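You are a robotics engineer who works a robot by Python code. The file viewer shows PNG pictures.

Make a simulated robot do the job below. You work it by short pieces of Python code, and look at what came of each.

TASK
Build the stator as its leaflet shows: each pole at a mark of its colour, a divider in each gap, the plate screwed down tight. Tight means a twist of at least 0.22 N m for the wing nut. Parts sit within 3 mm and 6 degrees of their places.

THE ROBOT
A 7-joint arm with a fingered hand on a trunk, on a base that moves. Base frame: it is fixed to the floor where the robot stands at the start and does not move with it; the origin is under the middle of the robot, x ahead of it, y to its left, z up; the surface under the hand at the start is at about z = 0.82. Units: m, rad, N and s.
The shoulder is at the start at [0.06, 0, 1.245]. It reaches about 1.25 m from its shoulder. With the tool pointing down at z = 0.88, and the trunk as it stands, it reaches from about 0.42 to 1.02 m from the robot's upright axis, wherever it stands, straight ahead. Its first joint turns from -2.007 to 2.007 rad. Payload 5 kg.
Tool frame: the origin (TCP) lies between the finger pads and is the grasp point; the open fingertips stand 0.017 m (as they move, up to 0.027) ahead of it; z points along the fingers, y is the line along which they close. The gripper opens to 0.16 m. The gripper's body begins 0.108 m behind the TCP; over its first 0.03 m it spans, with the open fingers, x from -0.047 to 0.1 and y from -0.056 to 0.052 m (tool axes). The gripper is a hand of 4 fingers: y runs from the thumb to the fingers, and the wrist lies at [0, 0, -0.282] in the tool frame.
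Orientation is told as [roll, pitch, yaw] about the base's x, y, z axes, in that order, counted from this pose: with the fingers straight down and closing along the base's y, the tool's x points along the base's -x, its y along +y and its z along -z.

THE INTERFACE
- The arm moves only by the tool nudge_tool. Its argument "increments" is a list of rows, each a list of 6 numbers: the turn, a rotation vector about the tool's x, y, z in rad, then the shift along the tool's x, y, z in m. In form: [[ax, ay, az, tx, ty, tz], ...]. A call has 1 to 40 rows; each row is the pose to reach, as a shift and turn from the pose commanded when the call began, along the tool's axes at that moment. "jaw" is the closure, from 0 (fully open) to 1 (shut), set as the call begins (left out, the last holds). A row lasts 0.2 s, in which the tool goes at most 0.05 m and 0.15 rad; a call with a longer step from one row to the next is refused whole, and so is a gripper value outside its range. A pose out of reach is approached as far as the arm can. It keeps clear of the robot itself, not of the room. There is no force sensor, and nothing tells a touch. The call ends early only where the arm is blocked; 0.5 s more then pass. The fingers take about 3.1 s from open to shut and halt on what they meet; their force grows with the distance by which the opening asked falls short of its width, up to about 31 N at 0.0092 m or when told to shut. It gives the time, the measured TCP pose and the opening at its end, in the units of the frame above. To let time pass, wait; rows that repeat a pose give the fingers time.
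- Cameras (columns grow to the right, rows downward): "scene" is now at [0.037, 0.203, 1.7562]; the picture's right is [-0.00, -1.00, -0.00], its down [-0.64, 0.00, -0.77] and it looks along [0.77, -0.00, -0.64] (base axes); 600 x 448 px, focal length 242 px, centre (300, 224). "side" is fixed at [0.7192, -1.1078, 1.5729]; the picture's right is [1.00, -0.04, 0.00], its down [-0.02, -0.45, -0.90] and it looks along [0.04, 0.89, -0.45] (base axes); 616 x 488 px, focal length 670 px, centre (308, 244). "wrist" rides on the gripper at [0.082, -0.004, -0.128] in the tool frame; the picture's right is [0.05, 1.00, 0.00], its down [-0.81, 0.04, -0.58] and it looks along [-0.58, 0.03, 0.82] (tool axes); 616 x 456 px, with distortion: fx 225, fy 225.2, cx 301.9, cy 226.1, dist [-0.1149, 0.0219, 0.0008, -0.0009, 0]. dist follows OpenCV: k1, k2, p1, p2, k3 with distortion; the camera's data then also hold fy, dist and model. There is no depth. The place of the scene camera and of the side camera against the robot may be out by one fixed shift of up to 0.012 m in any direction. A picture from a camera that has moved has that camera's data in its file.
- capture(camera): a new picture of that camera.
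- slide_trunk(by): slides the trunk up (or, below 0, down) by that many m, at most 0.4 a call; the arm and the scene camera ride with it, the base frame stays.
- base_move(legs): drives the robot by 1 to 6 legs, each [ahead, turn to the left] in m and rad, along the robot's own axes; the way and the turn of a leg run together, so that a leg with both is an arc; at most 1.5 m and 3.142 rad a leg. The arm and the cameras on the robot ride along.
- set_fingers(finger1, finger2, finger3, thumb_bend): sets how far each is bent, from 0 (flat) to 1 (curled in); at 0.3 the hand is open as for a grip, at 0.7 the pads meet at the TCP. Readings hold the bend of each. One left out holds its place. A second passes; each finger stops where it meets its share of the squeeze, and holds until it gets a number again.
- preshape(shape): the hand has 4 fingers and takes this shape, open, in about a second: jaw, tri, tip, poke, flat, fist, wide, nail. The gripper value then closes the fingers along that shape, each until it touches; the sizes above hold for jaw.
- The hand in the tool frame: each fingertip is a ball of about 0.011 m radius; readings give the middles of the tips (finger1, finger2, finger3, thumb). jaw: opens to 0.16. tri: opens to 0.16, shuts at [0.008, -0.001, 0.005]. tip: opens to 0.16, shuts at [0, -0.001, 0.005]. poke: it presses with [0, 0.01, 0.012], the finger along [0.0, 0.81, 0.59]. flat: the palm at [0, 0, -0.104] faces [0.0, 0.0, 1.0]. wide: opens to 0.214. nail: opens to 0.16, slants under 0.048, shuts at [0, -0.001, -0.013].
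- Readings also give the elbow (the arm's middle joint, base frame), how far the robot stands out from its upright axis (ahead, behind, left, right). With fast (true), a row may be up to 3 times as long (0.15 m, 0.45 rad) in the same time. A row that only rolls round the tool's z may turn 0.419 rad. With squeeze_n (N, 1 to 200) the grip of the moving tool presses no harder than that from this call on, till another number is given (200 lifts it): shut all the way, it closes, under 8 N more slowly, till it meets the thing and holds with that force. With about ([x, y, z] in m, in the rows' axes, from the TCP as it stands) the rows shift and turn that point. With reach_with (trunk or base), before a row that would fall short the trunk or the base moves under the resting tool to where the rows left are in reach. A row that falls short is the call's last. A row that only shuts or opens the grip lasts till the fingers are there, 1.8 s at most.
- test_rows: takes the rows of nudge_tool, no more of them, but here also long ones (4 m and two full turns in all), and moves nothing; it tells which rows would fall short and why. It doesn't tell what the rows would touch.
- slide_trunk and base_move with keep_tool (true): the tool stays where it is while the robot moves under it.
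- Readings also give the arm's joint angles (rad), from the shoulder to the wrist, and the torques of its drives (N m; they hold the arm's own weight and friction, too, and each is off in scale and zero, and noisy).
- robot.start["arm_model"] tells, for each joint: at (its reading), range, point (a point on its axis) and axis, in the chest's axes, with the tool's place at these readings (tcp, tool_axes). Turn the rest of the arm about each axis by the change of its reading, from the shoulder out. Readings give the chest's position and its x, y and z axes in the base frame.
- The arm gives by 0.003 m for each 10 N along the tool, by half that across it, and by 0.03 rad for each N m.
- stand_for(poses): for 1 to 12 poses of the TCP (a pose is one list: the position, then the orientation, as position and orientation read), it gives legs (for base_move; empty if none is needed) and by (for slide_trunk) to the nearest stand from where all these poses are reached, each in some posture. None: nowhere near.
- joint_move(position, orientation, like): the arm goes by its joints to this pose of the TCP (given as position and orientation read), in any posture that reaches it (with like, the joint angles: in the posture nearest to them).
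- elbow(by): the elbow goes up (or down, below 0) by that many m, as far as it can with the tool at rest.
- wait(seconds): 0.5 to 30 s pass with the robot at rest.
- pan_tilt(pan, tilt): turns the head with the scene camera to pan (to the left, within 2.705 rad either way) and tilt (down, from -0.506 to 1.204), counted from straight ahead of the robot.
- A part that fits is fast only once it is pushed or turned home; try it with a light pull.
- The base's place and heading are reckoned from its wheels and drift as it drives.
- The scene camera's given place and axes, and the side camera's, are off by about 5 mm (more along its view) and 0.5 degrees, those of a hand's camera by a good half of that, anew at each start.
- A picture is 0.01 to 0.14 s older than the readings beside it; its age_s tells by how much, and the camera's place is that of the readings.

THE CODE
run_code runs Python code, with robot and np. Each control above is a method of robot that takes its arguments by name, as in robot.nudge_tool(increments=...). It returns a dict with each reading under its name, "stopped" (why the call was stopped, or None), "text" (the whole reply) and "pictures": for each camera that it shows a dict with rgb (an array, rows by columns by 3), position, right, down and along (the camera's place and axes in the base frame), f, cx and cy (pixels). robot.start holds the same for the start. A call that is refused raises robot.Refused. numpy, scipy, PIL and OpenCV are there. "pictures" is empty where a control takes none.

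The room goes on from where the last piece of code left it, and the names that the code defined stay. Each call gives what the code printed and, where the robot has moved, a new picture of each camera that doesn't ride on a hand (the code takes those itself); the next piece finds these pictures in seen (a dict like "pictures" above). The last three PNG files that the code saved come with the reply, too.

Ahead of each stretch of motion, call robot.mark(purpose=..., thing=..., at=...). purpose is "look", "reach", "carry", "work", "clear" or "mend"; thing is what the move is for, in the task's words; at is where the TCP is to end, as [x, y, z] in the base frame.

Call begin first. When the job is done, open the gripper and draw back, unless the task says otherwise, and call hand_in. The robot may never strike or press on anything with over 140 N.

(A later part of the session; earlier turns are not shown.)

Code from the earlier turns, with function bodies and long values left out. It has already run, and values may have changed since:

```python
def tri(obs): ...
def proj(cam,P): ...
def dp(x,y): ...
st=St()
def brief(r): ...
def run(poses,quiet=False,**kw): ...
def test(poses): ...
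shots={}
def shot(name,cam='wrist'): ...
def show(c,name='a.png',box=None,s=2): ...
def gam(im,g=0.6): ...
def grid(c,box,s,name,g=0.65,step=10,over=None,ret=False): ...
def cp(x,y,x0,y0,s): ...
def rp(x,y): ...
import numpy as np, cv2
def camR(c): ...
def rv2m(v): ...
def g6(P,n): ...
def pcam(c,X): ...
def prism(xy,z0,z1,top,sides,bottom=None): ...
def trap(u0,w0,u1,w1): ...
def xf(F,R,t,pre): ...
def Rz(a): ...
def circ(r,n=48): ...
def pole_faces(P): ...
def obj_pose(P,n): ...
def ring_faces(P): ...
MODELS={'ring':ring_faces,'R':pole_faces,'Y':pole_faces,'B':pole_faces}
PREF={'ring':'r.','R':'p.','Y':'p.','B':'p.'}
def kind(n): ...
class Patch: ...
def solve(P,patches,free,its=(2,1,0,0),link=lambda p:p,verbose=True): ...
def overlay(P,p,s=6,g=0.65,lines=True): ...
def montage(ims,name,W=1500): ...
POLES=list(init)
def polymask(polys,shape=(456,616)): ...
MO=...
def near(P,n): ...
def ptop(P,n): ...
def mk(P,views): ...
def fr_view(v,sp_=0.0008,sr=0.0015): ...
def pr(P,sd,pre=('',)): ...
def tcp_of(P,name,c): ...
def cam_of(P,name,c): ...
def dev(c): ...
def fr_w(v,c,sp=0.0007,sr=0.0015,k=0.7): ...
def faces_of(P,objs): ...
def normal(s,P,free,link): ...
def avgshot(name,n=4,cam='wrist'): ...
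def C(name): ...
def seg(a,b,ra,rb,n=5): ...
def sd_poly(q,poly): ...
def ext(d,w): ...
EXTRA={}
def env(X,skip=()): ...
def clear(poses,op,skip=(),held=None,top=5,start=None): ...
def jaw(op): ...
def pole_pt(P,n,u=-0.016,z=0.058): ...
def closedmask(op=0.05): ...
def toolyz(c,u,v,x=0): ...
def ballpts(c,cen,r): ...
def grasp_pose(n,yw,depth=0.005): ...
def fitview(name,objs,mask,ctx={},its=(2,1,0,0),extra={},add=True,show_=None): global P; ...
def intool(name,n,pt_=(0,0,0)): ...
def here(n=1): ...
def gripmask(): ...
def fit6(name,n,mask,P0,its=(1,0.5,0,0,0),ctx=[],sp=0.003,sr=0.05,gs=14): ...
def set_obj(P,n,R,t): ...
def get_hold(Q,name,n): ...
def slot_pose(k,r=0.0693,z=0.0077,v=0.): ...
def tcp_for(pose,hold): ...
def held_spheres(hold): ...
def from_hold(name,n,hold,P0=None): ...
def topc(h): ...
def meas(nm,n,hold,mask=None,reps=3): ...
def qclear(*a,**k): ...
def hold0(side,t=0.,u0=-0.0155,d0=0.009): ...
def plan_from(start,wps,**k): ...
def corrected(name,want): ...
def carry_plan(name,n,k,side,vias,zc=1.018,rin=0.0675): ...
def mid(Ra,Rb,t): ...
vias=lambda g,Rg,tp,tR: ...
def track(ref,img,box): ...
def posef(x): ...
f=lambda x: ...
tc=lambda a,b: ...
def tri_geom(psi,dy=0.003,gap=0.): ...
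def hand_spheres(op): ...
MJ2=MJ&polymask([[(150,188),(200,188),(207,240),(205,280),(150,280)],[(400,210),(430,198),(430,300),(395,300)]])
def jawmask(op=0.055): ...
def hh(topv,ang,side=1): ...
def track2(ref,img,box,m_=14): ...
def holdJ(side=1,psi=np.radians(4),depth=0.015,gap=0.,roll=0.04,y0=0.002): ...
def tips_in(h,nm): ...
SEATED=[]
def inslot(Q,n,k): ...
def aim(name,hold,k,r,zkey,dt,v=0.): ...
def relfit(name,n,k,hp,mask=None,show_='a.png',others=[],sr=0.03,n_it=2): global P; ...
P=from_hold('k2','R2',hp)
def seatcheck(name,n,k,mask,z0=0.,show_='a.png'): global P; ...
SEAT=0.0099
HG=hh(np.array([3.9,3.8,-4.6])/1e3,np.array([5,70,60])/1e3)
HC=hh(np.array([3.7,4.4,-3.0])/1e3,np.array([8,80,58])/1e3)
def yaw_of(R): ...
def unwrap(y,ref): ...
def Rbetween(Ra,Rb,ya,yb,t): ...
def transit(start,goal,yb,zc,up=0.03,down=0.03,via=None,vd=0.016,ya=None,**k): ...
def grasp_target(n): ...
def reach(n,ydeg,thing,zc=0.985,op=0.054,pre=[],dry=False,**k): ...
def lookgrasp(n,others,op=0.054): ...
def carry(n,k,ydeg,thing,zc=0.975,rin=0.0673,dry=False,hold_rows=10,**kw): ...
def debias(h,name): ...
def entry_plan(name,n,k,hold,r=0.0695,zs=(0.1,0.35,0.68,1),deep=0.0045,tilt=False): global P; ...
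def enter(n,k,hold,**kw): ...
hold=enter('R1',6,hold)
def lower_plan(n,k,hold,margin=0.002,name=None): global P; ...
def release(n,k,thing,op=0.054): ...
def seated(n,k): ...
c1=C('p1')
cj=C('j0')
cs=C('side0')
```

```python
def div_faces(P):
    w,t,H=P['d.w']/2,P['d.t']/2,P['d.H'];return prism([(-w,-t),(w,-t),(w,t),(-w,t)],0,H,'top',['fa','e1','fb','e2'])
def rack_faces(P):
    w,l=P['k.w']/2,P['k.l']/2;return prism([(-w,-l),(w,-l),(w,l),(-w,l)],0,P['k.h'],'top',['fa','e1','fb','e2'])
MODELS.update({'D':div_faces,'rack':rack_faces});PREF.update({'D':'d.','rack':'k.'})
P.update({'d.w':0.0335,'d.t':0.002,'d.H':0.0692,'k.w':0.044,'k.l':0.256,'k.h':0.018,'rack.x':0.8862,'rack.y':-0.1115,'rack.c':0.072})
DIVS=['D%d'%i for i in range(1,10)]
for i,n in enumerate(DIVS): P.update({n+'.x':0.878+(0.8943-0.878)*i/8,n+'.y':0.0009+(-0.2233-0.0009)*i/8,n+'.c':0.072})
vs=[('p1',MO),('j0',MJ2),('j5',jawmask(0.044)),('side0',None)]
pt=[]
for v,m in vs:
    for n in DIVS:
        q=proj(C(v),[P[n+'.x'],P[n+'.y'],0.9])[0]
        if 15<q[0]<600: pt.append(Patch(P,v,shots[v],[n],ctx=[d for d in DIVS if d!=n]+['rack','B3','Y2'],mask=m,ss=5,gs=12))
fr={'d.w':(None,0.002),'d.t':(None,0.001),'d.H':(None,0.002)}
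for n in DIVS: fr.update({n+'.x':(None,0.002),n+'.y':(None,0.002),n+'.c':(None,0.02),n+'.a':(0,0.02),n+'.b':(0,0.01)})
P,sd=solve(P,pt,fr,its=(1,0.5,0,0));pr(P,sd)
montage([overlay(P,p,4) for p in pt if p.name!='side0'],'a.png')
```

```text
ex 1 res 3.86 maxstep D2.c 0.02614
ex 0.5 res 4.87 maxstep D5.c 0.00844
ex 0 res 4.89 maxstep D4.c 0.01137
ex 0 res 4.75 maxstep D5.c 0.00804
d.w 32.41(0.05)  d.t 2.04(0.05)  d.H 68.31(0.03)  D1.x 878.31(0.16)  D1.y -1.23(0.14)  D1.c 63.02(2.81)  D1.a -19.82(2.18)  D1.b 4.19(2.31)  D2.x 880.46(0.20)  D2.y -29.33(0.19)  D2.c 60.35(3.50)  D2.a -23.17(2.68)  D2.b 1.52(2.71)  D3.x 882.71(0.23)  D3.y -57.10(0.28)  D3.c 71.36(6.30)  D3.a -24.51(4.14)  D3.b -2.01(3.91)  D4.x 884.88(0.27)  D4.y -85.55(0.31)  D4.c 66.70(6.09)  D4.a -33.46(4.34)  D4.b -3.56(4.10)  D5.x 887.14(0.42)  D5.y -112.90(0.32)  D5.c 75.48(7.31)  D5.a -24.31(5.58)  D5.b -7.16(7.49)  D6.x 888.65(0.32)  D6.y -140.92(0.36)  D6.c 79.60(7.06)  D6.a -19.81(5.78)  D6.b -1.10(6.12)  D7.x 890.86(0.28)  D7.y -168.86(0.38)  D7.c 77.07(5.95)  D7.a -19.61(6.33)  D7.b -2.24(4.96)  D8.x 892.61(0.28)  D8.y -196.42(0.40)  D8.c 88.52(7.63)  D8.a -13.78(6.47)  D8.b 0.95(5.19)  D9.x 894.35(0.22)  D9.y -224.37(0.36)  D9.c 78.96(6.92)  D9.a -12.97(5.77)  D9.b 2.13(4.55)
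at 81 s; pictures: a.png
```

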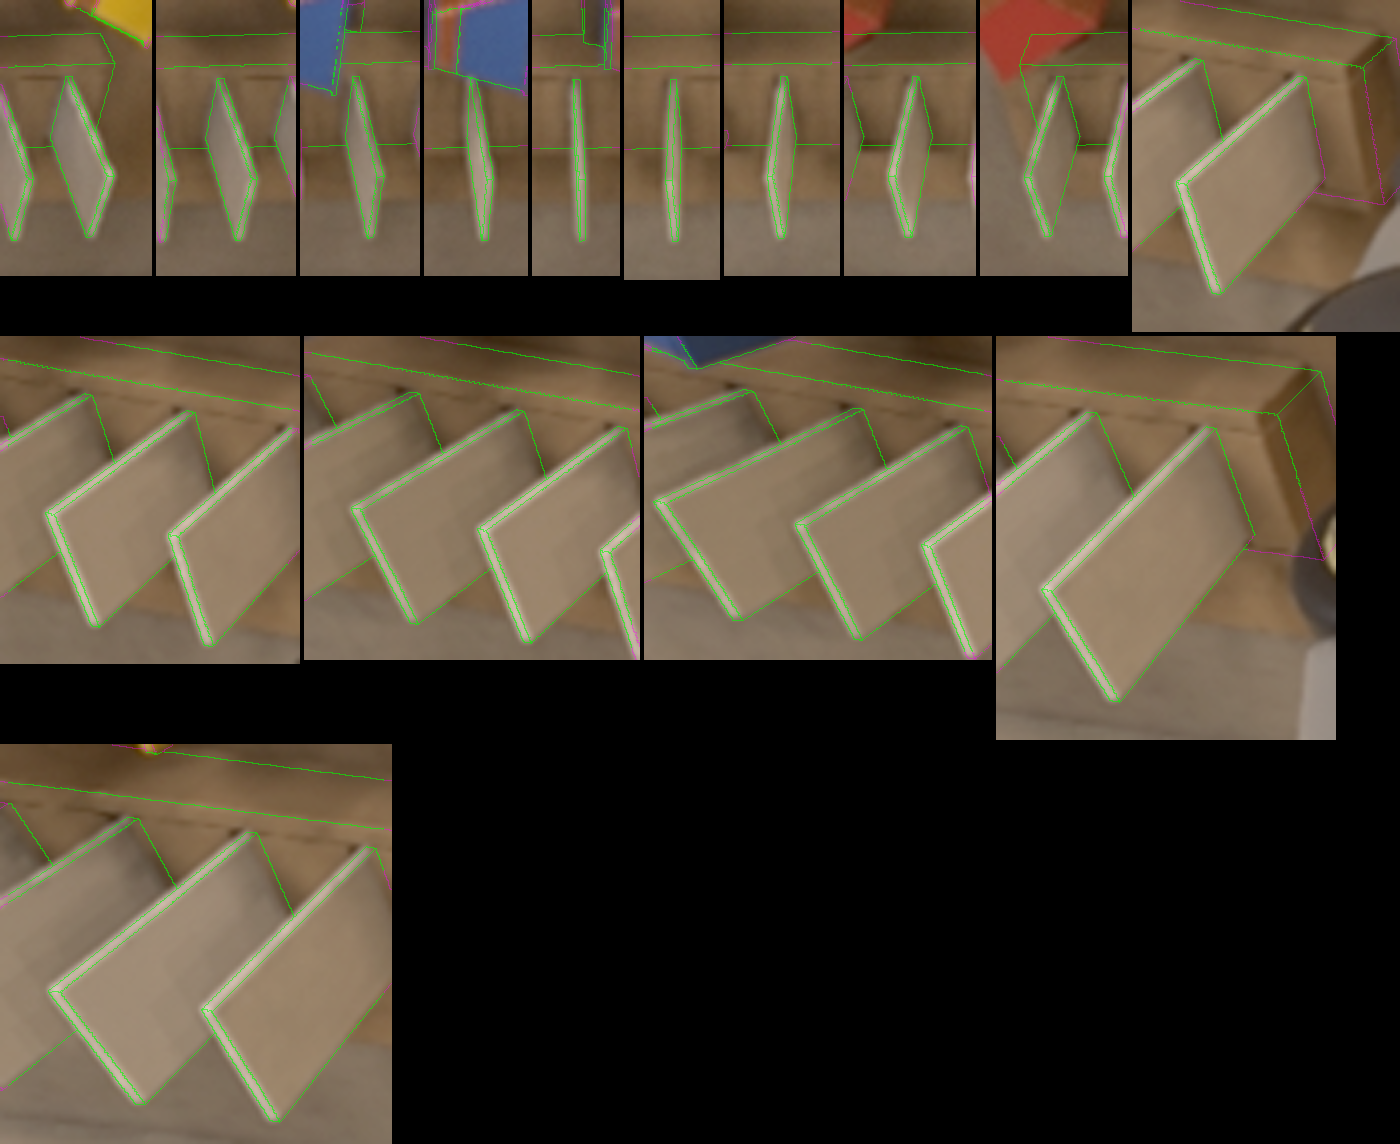

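```python
import inspect, time
from PIL import Image
sc=robot.capture(camera='side')['pictures']['side']
Image.fromarray(sc['rgb']).resize((1232,976),Image.LANCZOS).save('a.png')
Image.fromarray(shots['p1']['rgb']).resize((1232,912),Image.LANCZOS).save('b.png')
Image.fromarray(shots['sR1']['rgb']).resize((1232,912),Image.LANCZOS).save('c.png')
```

```text
at 81 s; pictures: a.png, b.png, c.png
```

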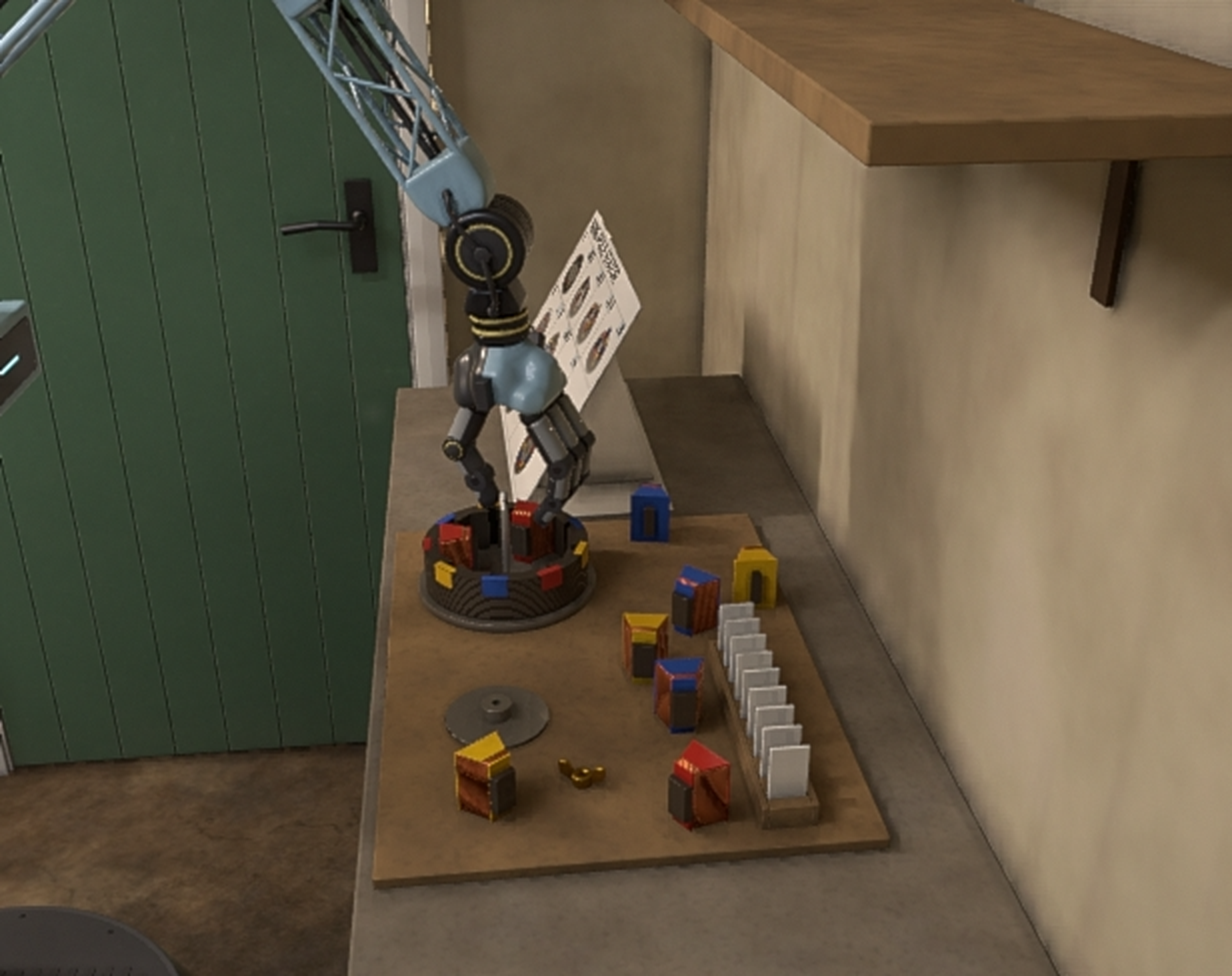

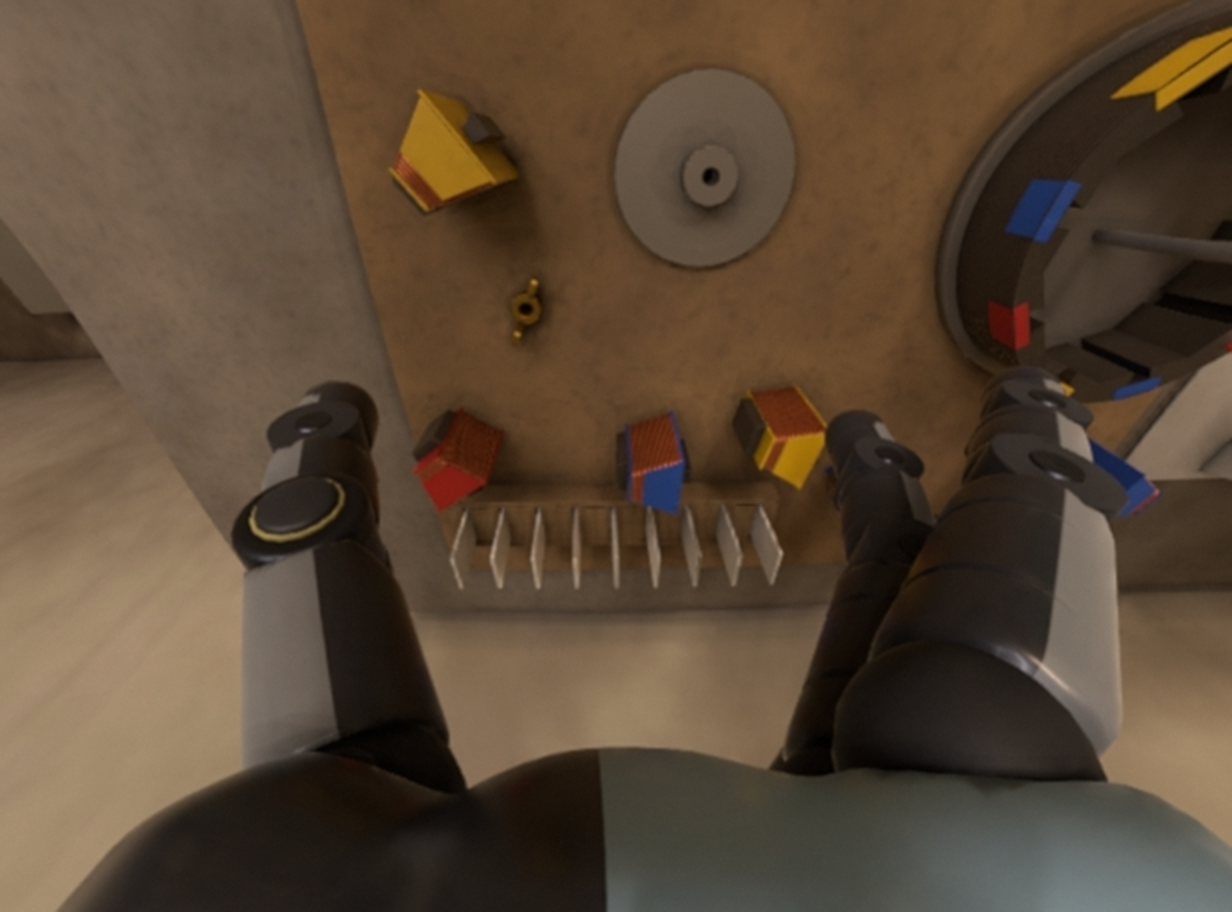

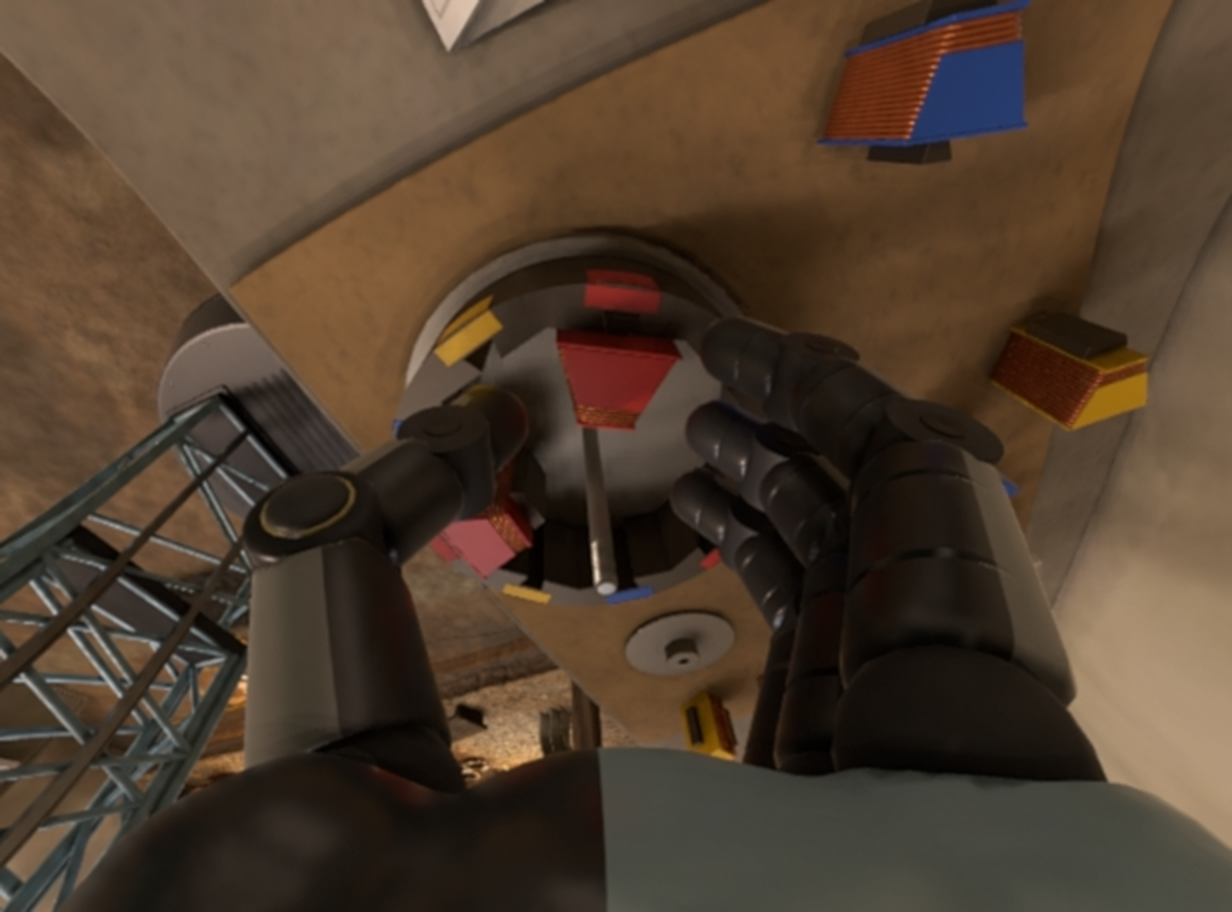

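```python
def box_sd(q,hx,hy,z0,z1):
    d=np.c_[np.abs(q[:,0])-hx,np.abs(q[:,1])-hy,np.abs(q[:,2]-(z0+z1)/2)-(z1-z0)/2]
    return np.linalg.norm(np.maximum(d,0),axis=1)+np.minimum(d.max(1),0)
def env(X,skip=()):
    D={};a=np.radians(4.9);q=(X-[0.655,0.338,0.83])@Rz(a)
    D['leaflet']=ext(sd_poly(q[:,[0,2]],[(-0.005,0),(0.195,0),(0.152,0.262)]),-q[:,1])
    D['wall']=1.022-0.068*(X[:,1]-0.15)-X[:,0]
    D['shelf']=ext(0.80-0.068*(X[:,1]-0.15)-X[:,0],1.42-X[:,2])
    D['board']=X[:,2]-P['zb']
    r=np.hypot(X[:,0]-P['ring.x'],X[:,1]-P['ring.y'])
    D['stud']=ext(r-0.004,X[:,2]-P['zb']-0.117);D['ring']=ext(np.abs(r-0.079)-0.009,X[:,2]-P['zb']-0.0573)
    for n in POLES:
        R,t=obj_pose(P,n);q=(X-t)@R;D[n]=ext(sd_poly(q[:,:2],trap(-0.032,0.022,0,0.045)),q[:,2]-0.058)
        D[n]=np.minimum(D[n],ext(sd_poly(q[:,:2],trap(-0.039,0.021,0.008,0.012)),q[:,2]-0.0465))
    for n in DIVS:
        R,t=obj_pose(P,n);D[n]=box_sd((X-t)@R,0.0168,0.001,0,P['d.H']+0.0007)
    R,t=obj_pose(P,'rack');D['rack']=box_sd((X-t)@R,0.023,0.129,0,0.019)
    for k,f in EXTRA.items(): D[k]=f(X)
    return {k:v for k,v in D.items() if k not in skip}
EXTRA['plate']=lambda X: ext(np.hypot(X[:,0]-0.651,X[:,1]+0.078)-0.055,X[:,2]-P['zb']-0.02)
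EXTRA['nut']=lambda X: ext(np.hypot(X[:,0]-0.730,X[:,1]+0.176)-0.025,X[:,2]-P['zb']-0.025)
print(obj_pose(P,'D9'),obj_pose(P,'rack'))
print(st.p,np.degrees(st.yaw))
reach('R3',-138.7,'red pole',dry=True)
g=grasp_target('R3');print(g)
S=hand_spheres(0.054)
for k in ('f1','f2','f3','th'):
    X=S[k][:,:3]@g[1].T+g[0];D=env(X)
    print(k,[(o,round(float((d-S[k][:,3]).min()*1e3),1)) for o,d in D.items() if (d-S[k][:,3]).min()<0.02])
```

```text
(array([[ 0.9969, -0.0789,  0.0021],
       [ 0.0789,  0.9968,  0.013 ],
       [-0.0031, -0.0128,  0.9999]]), array([ 0.8944, -0.2244,  0.8355])) (array([[ 0.9974, -0.0719,  0.    ],
       [ 0.0719,  0.9974,  0.    ],
       [ 0.    ,  0.    ,  1.    ]]), array([ 0.8862, -0.1115,  0.8355]))
[0.6681 0.2046 0.921 ] -112.68851551792154
clear: f1-R3 5.0@16, f1-D9 8.1@17, f2-R3 9.7@16, f1-R1 10.2@0, th-stud 12.2@3, th-R3 12.6@17, th-ring 13.2@0, f2-R1 13.8@0 | rows 18
yaw -138.6514015140116
(array([ 0.8134, -0.2267,  0.884 ]), array([[ 0.7507,  0.6588,  0.0499],
       [ 0.6606, -0.7491, -0.0491],
       [ 0.005 ,  0.0698, -0.9975]]))
f1 [('R3', 5.1), ('D9', 8.1), ('rack', 18.1)]
f2 [('R3', 9.8)]
f3 [('R3', 19.7)]
th [('R3', 12.6)]
at 81 s; pictures: none, as the robot has not moved
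```

```python
if reach('R3',-138.7,'red pole',zc=0.985): lookgrasp('R3',['B3','D9'])
```

```text
clear: f1-R3 5.0@16, f1-D9 8.1@17, f2-R3 9.7@16, f1-R1 10.2@0, th-stud 12.2@3, th-R3 12.6@17, th-ring 13.2@0, f2-R1 13.8@0 | rows 18
yaw -138.6514015140116
t 85.2 pos [0.8153, -0.227, 0.8825] ori [0.066, 0.01, -2.417] err mm [ 1.9 -0.3 -1.5] rot [ 0.0062 -0.0012  0.003 ] open 0.0539 stopped None
  q [-0.038, 1.054, -0.511, 1.457, 0.634, 0.731, 0.141] tau [-0.41, -49.23, -10.08, -8.36, 0.49, -0.59, 0.37]
  tips [[0.0302, 0.0382, 0.0065], [0.0007, 0.0379, 0.0056], [-0.0298, 0.0371, 0.0063], [0.001, -0.0385, 0.0038]] bend [0.57, 0.56, 0.57, 0.57]
v_gR3.x -0.48(0.05)  v_gR3.y -0.42(0.06)  v_gR3.z 0.38(0.13)  v_gR3.a -1.18(1.24)  v_gR3.b -9.65(1.41)  v_gR3.c 2.96(0.37)  R3.x 831.74(0.08)  R3.y -215.80(0.10)  R3.c 668.46(2.87)
res [np.float64(2.9), np.float64(3.4), np.float64(3.0)]
[ 2.98  3.24 -3.4  11.44 77.07 56.2 ]
at 85 s; pictures: scene, side, a.png
```

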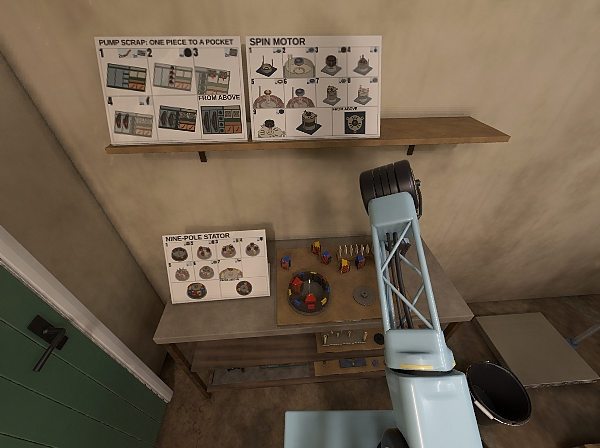

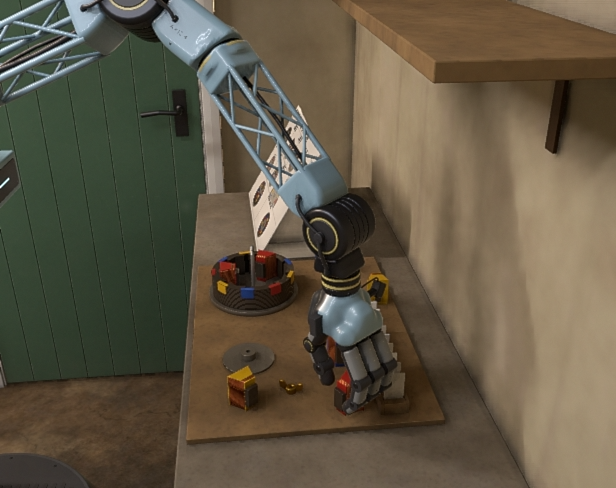

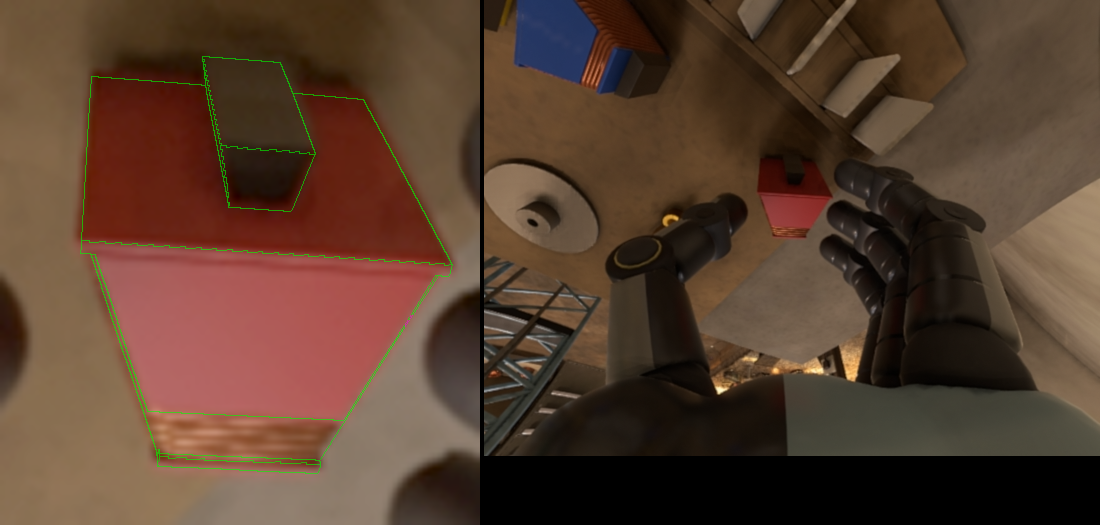

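```python
print(np.round(topc(HG)*1e3,2))
carry('R3',3,-232.6,'red pole',zc=0.975,via=[(0.745,-0.08)],dry=True)
carry('R3',3,-232.6,'red pole',zc=0.975,dry=True)
print(corrected('gR3',tcp_for(obj_pose(P,'R3'),HG))[0]-st.p)
```

```text
[ 3.9  3.8 -4.6]
clear: f1-D9 8.5@0, held-ring 11.6@15, f3-stud 13.1@15, f1-D8 26.2@0, f1-rack 26.8@0, held-stud 27.3@15, held-rack 28.1@0, held-D9 33.8@0 | rows 16
clear: f3-stud 8.5@1, f1-ring 28.0@1, th-ring 30.9@1 | rows 2
yaw -232.6885155179215 rows 18
clear: f1-D9 8.5@0, held-ring 11.6@15, f3-stud 13.1@15, f1-D8 26.2@0, f1-rack 26.8@0, held-stud 27.3@15, held-rack 28.1@0, held-D9 33.8@0 | rows 16
clear: f3-stud 8.5@0, f1-ring 28.0@1, th-ring 30.9@1 | rows 2
yaw -232.6885155179215 rows 18
[-0.001  -0.0003 -0.0012]
at 85 s; pictures: none, as the robot has not moved
```

```python
if carry('R3',3,-232.6,'red pole',zc=0.975): hold=relfit('eR3','R3',3,HC)
```

```text
clear: f1-D9 8.5@0, held-ring 11.6@15, f3-stud 13.1@15, f1-D8 26.2@0, f1-rack 26.8@0, held-stud 27.3@15, held-rack 28.1@0, held-D9 33.8@0 | rows 16
clear: f3-stud 8.5@0, f1-ring 28.0@1, th-ring 30.9@1 | rows 2
yaw -232.6885155179215 rows 18
t 91.3 pos [0.6799, 0.129, 0.9352] ori [0.083, 0.008, 2.224] err mm [ 1.2  1.7 -0.5] rot [-0.0019  0.0025  0.002 ] open 0.021 stopped None
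  q [-0.871, 0.997, -0.908, 1.834, 0.939, 0.899, 1.988] tau [-1.47, -41.38, -14.52, -6.17, 0.29, -0.38, 0.27]
  tips [[0.0297, 0.0224, 0.0061], [0.0003, 0.0256, 0.0069], [-0.0297, 0.0152, 0.0047], [-0.0004, -0.0225, 0.0037]] bend [0.65, 0.62, 0.68, 0.65]
v_eR3.x 0.39(0.05)  v_eR3.y 3.27(0.05)  v_eR3.z -0.23(0.09)  v_eR3.a -4.21(0.65)  v_eR3.b 0.72(0.80)  v_eR3.c 2.13(0.60)
eR3 91.3 hold [  5.26   3.71  -5.78   8.36  69.07 117.97] res 2.5 3.0
[array([  8. , -16.4,  42.2]), array([-20.9, -23.1,  41.3]), array([-51.9, -16.2,  42.6]), array([-27.2,  24.7,  41.2])]
slot 3: back r 66.18  v 0.08  key above ring 7.72  bottom above seat 45.95 | lean out -3.3 lean v 13.7 yaw -58.3 mrad
at 91 s; pictures: scene, side, a.png
```

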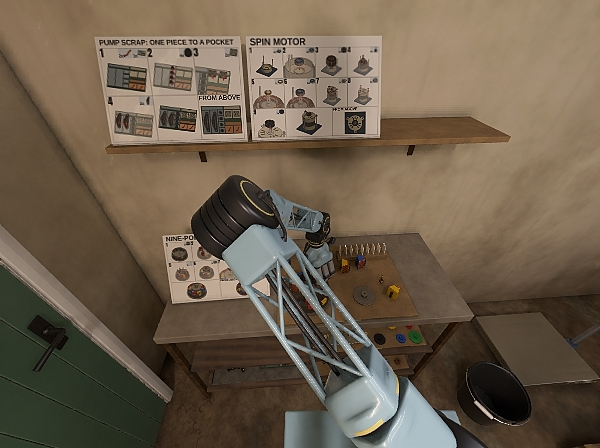

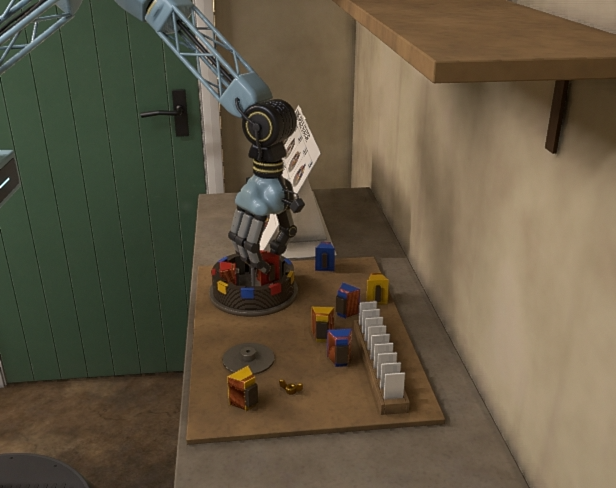

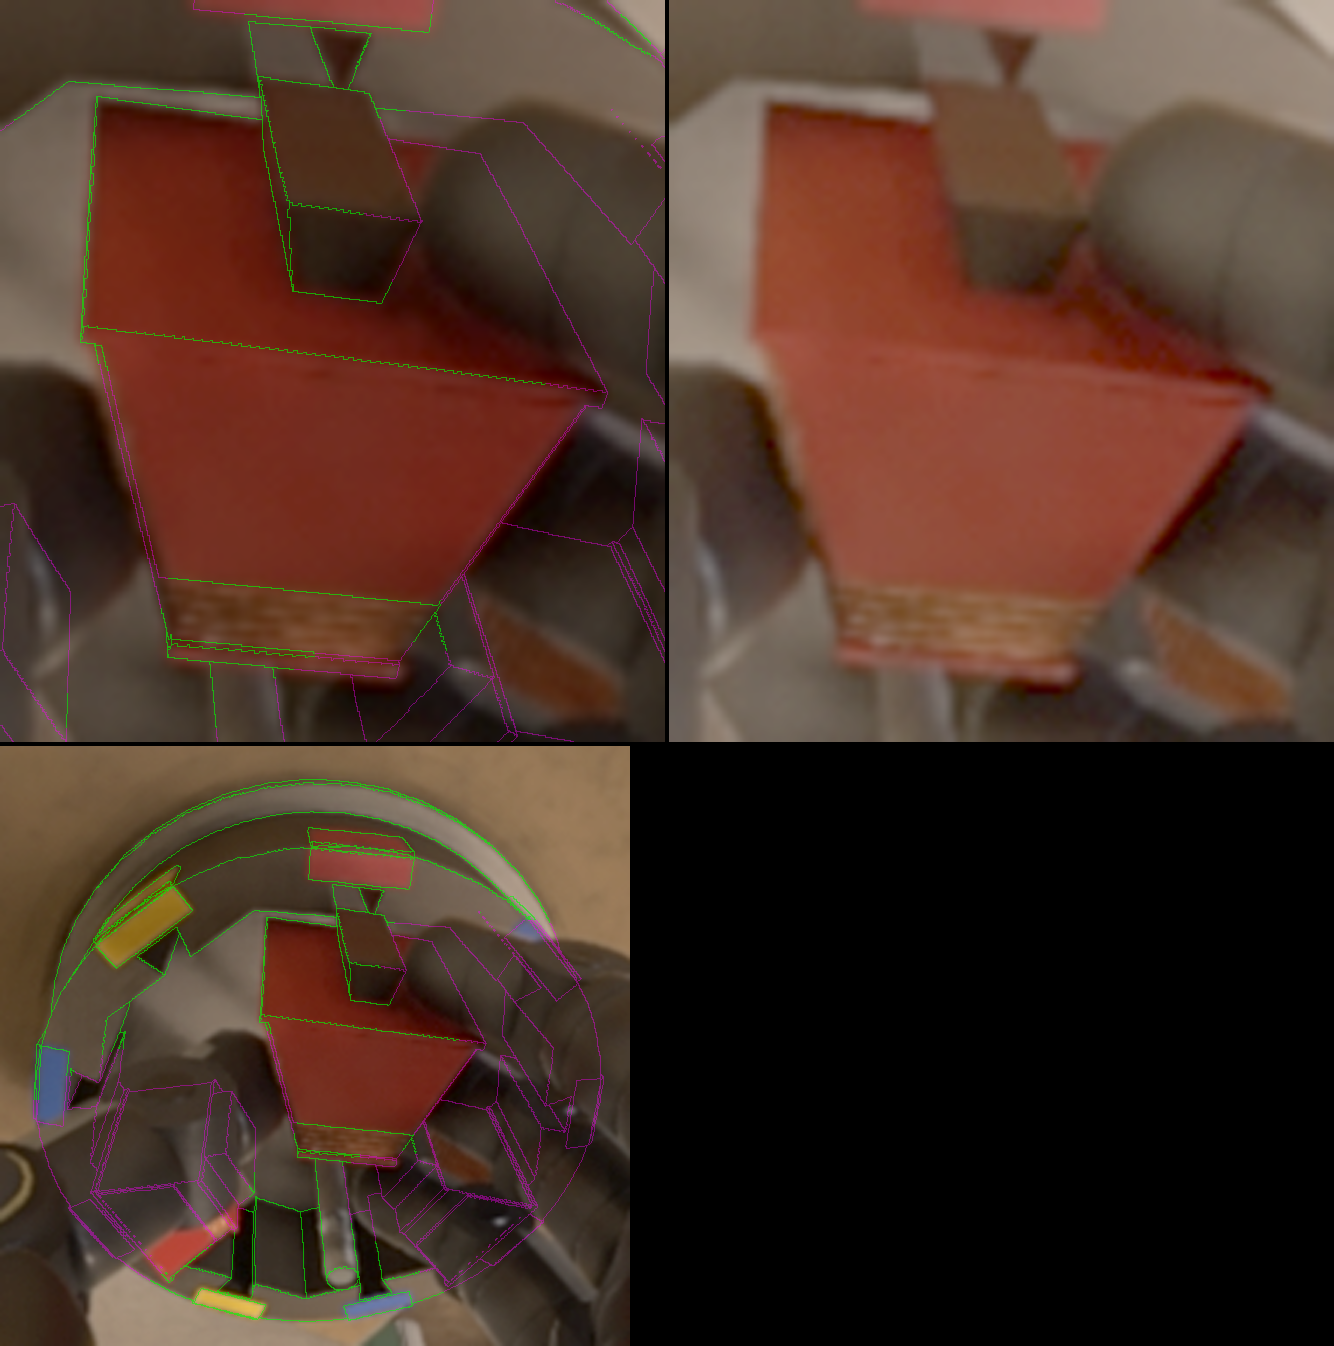

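```python
hold=enter('R3',3,hold)
```

```text
slot 3: back r 65.72  v -0.07  key above ring 6.84  bottom above seat 45.07 | lean out -3.3 lean v 13.7 yaw -58.3 mrad
shift [ 0.69 -3.8   0.  ] turn [ 0.   0.  58.3] down 11.3
t 92.4 pos [0.6814, 0.125, 0.9252] ori [0.082, 0.008, 2.278] err mm [2.  1.5 0.9] rot [-0.0014  0.0016 -0.0023] open 0.021 stopped None
  q [-0.859, 1.007, -0.895, 1.834, 0.948, 0.883, 1.925] tau [-0.34, -41.94, -14.1, -4.63, 0.1, -0.46, 0.25]
  tips [[0.0297, 0.0224, 0.0061], [0.0003, 0.0256, 0.0069], [-0.0297, 0.0152, 0.0047], [-0.0004, -0.0225, 0.0037]] bend [0.65, 0.62, 0.68, 0.65]
v_fR3.x 0.69(0.05)  v_fR3.y 2.77(0.05)  v_fR3.z 0.49(0.10)  v_fR3.a -5.14(0.68)  v_fR3.b 2.60(0.73)  v_fR3.c -5.80(0.67)
fR3 92.4 hold [  5.     3.66  -4.8   31.74  61.29 119.64] res 2.4 3.2
[array([  8.4, -16.2,  43.6]), array([-20.3, -23. ,  42. ]), array([-51.4, -16.1,  42.7]), array([-26.8,  24.8,  42.3])]
slot 3: back r 69.30  v -0.70  key above ring -4.38  bottom above seat 33.85 | lean out 18.8 lean v 26.0 yaw -10.3 mrad
at 92 s; pictures: scene, side, a.png
```

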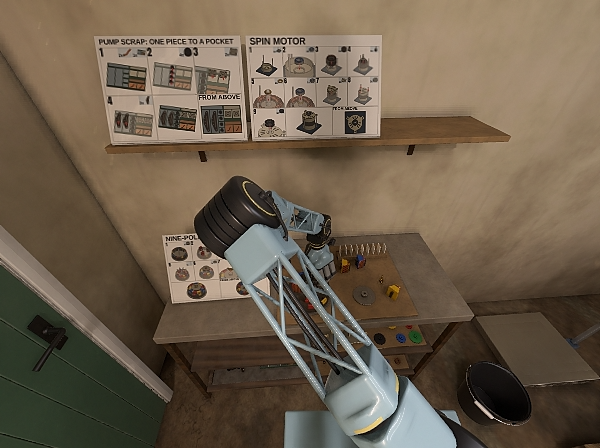

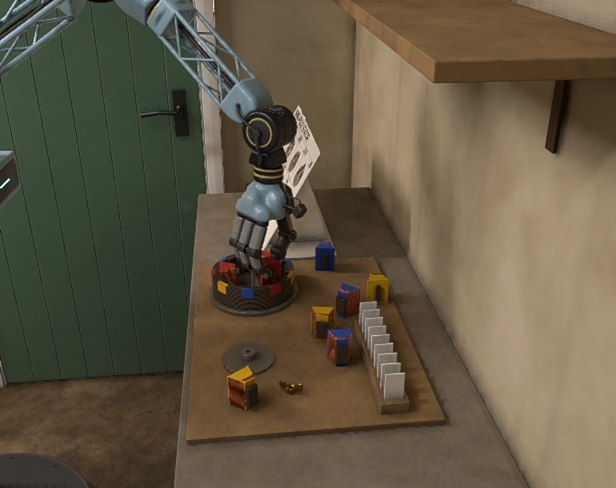

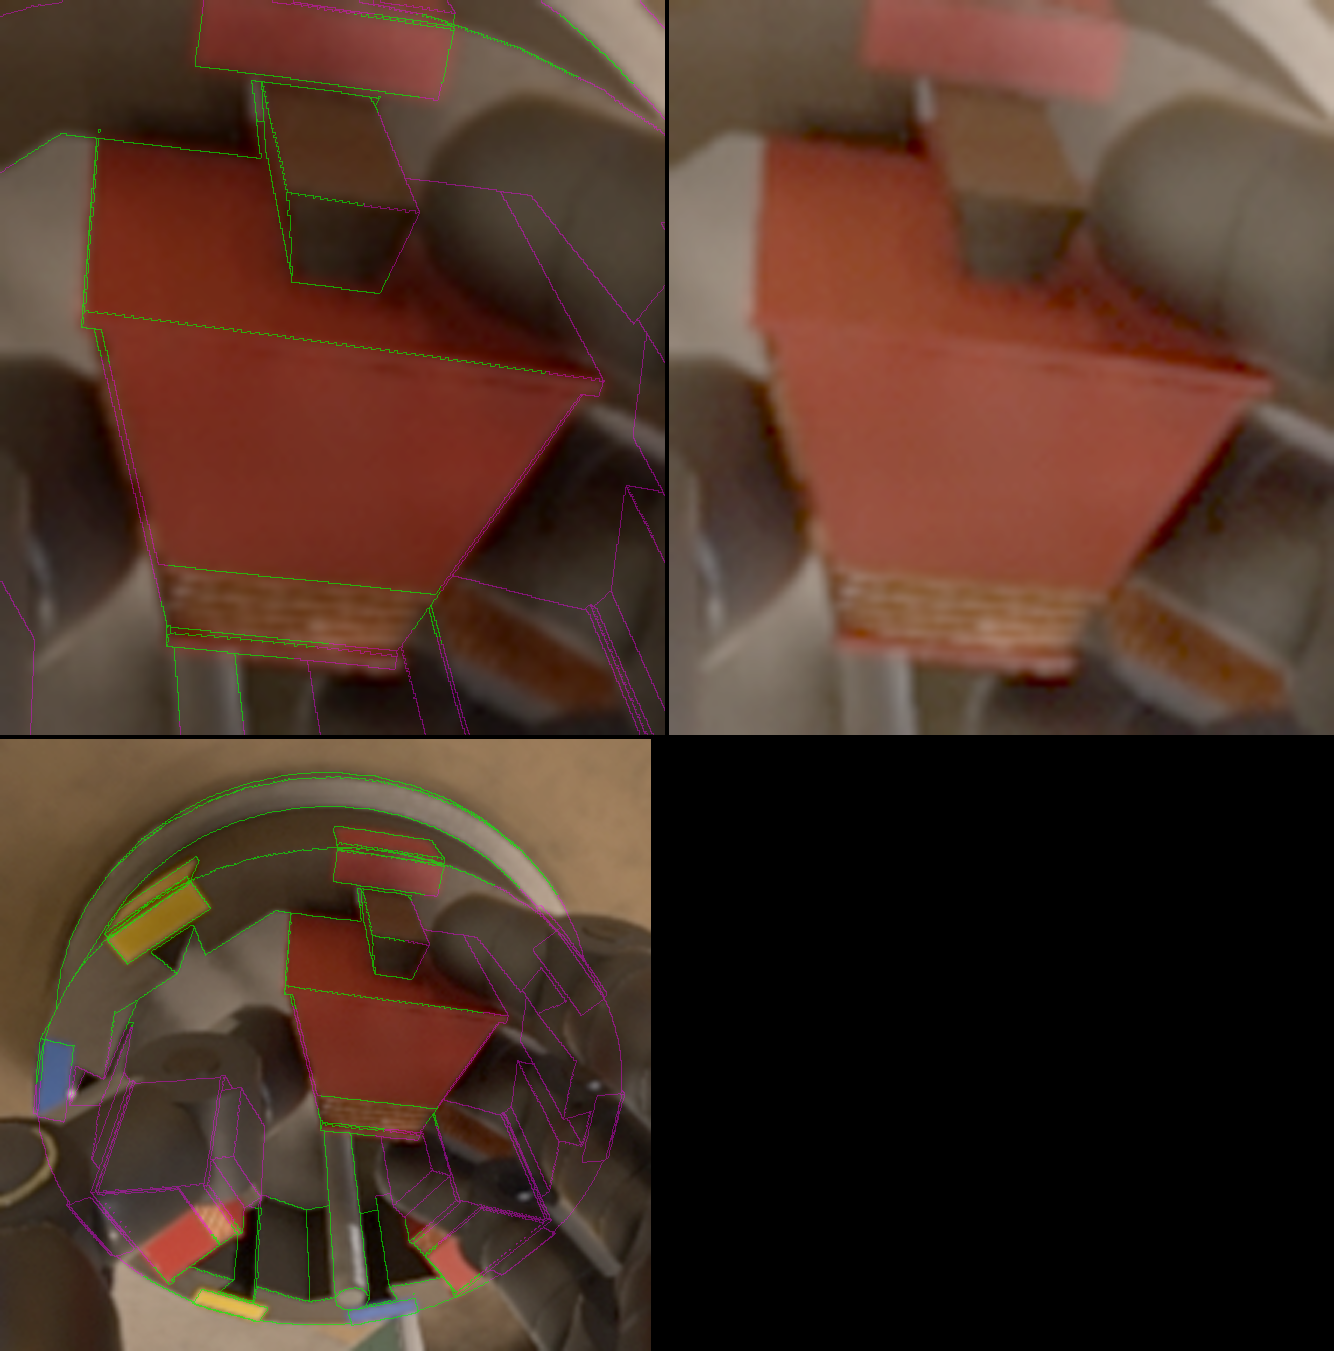

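```python
run(lower_plan('R3',3,hold)); release('R3',3,'red pole')
```

```text
shift [-0.1   0.26  0.  ] down 0.0155 limited by ring left to slide 16.0
t 93.4 pos [0.6812, 0.125, 0.9079] ori [0.082, 0.008, 2.276] err mm [ 1.9  1.2 -0.9] rot [-0.0014  0.0016 -0.0043] open 0.021 stopped None
  q [-0.846, 1.025, -0.873, 1.833, 0.963, 0.862, 1.916] tau [-0.81, -42.88, -15.33, -4.12, 0.35, -0.31, 0.12]
  tips [[0.0297, 0.0224, 0.0061], [0.0003, 0.0256, 0.0069], [-0.0297, 0.0152, 0.0047], [-0.0004, -0.0225, 0.0037]] bend [0.65, 0.62, 0.68, 0.65]
t 95.9 pos [0.6783, 0.1256, 0.9202] ori [0.08, 0.008, 2.278] err mm [-1.   1.8 -0.6] rot [-0.0001  0.0001 -0.0023] open 0.0535 stopped None
  q [-0.857, 1.009, -0.885, 1.84, 0.949, 0.869, 1.923] tau [-0.79, -39.88, -13.15, -4.71, 0.05, -0.18, 0.19]
  tips [[0.0302, 0.0375, 0.0063], [-0.0009, 0.0376, 0.0059], [-0.0301, 0.0368, 0.0066], [-0.0003, -0.0397, 0.0042]] bend [0.56, 0.56, 0.57, 0.57]
v_sR3.x -1.32(0.04)  v_sR3.y 3.21(0.04)  v_sR3.z -0.91(0.08)  v_sR3.a -5.41(0.64)  v_sR3.b 0.81(0.77)  v_sR3.c -3.14(0.62)
res [np.float64(3.2)]
slot 3: back r 69.27  v 0.01  key above ring -36.22  bottom above seat 2.01 | lean out 4.1 lean v -1.2 yaw -19.0 mrad
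at 96 s; pictures: scene, side, a.png
```

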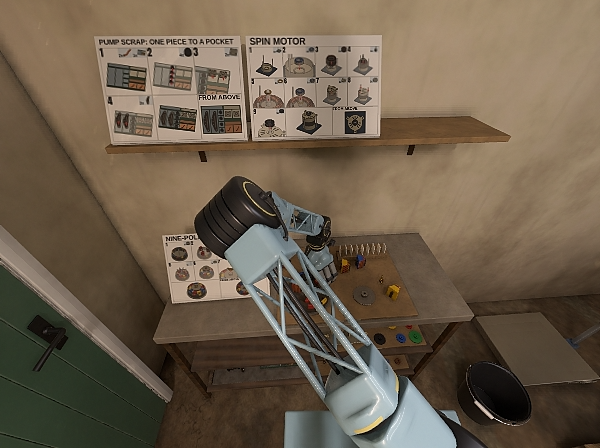

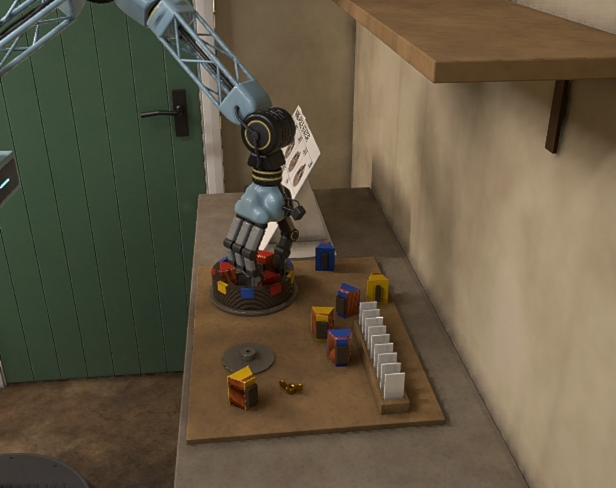

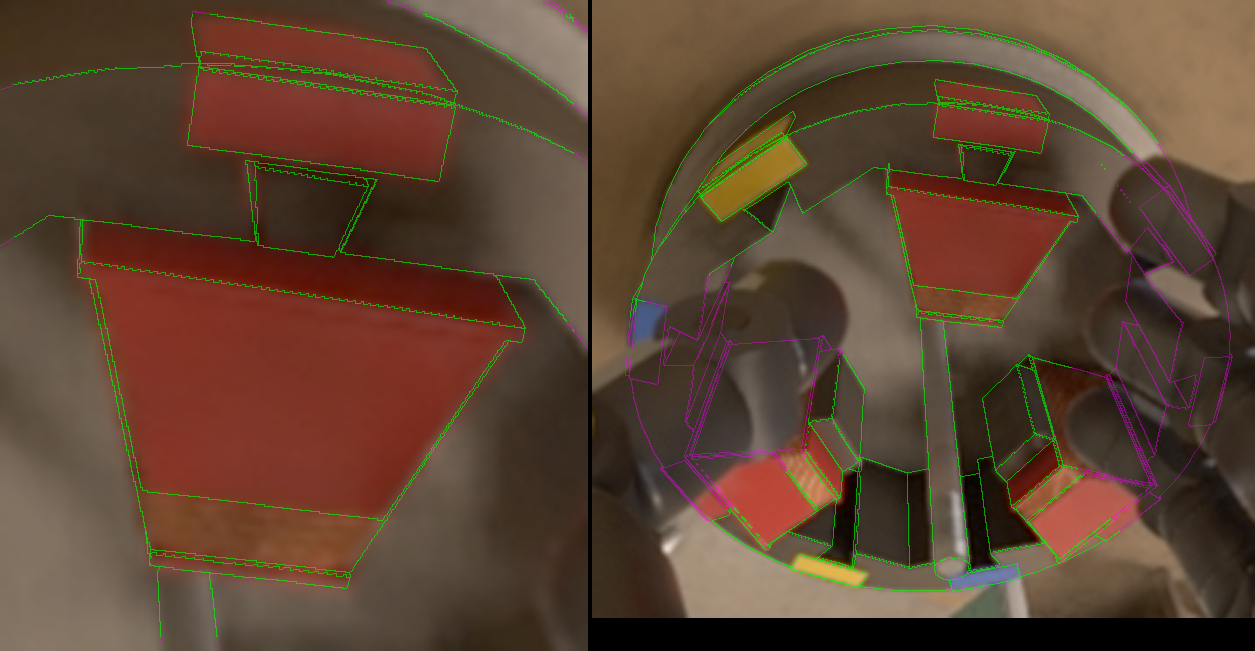

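```python
seated('R3',3); st.yaw=unwrap(yaw_of(st.R),st.yaw)
reach('Y2',-94,'yellow pole',zc=0.975,dry=True)
reach('Y2',-94,'yellow pole',zc=0.985,dry=True)
```

```text
clear: f1-Y2 4.8@21, f3-B3 6.0@21, f1-D1 8.4@21, f2-Y2 8.9@20, f2-D2 11.1@21, f1-R3 12.5@0, th-Y2 13.1@20, th-ring 13.3@0 | rows 22
yaw -93.59073412718038
clear: f1-Y2 4.8@21, f3-B3 6.0@21, f1-D1 8.4@21, f2-Y2 8.9@20, f2-D2 11.1@21, f1-R3 12.5@0, th-Y2 13.1@20, th-ring 13.3@0 | rows 22
yaw -93.59073412718038
at 96 s; pictures: none, as the robot has not moved
```

```python
def sweep(n):
    g=tcp_for(obj_pose(P,n),HG);best={}
    for op in np.linspace(0.054,0.012,8):
        S=hand_spheres(op)
        for k in ('f1','f2','f3','th'):
            X=S[k][:,:3]@g[1].T+g[0]
            for o,d in env(X,[n]).items(): best[k+'-'+o]=min(best.get(k+'-'+o,1),(d-S[k][:,3]).min())
    b=sorted(best.items(),key=lambda a:a[1])[:5];print(n,'sweep',[(k,round(float(v*1e3),1)) for k,v in b]);return b[0][1]
for n in ['Y2','Y3','Y1','B1','B2','B3']: sweep(n)
if sweep('Y2')>0.003 and reach('Y2',-94,'yellow pole',zc=0.975): lookgrasp('Y2',['B2','Y1'])
```

```text
Y2 sweep [('f3-B3', 5.6), ('f1-D1', 9.6), ('f2-D2', 12.6), ('f3-D3', 15.9), ('f2-D1', 18.7)]
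Y3 sweep [('f3-nut', 17.0), ('f2-nut', 24.3), ('f1-plate', 28.8), ('th-board', 28.9), ('f3-board', 32.1)]
Y1 sweep [('f1-B2', 3.0), ('f2-B2', 22.8), ('th-wall', 23.0), ('th-board', 28.9), ('f3-board', 32.1)]
B1 sweep [('f3-leaflet', 21.7), ('th-board', 28.9), ('f3-board', 32.1), ('f2-board', 32.3), ('f1-board', 32.4)]
B2 sweep [('f3-D1', -1.2), ('f3-rack', 15.9), ('f1-Y1', 19.0), ('f2-D1', 20.4), ('f3-D2', 25.8)]
B3 sweep [('f1-D3', -6.0), ('f2-D4', -4.2), ('f3-D5', -2.4), ('f3-D6', 5.8), ('f2-D5', 7.3)]
Y2 sweep [('f3-B3', 5.6), ('f1-D1', 9.6), ('f2-D2', 12.6), ('f3-D3', 15.9), ('f2-D1', 18.7)]
clear: f1-Y2 4.8@21, f3-B3 6.0@21, f1-D1 8.4@21, f2-Y2 8.9@20, f2-D2 11.1@21, f1-R3 12.5@0, th-Y2 13.1@20, th-ring 13.3@0 | rows 22
yaw -93.59073412718038
t 100.7 pos [0.7898, -0.0193, 0.883] ori [0.072, -0.001, -1.64] err mm [ 2.5 -0.3 -1. ] rot [-0.0061 -0.0017 -0.0065] open 0.0537 stopped None
  q [-0.185, 0.922, -0.297, 1.655, 0.449, 0.557, -0.3] tau [-1.24, -44.61, -6.16, -8.52, 0.47, -0.74, 0.22]
  tips [[0.0302, 0.0375, 0.0063], [-0.0009, 0.0376, 0.0059], [-0.0301, 0.0368, 0.0066], [-0.0003, -0.0397, 0.0042]] bend [0.56, 0.56, 0.57, 0.57]
v_gY2.x 0.54(0.11)  v_gY2.y 0.52(0.06)  v_gY2.z -1.23(0.16)  v_gY2.a -3.16(1.03)  v_gY2.b -3.86(1.10)  v_gY2.c -2.40(0.76)  Y2.x 791.70(0.10)  Y2.y 1.98(0.13)  Y2.c 1445.45(2.63)
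res [np.float64(2.9), np.float64(2.6), np.float64(1.7)]
[ 2.06  1.73 -5.18  2.08 73.88 60.25]
at 101 s; pictures: scene, side, a.png
```

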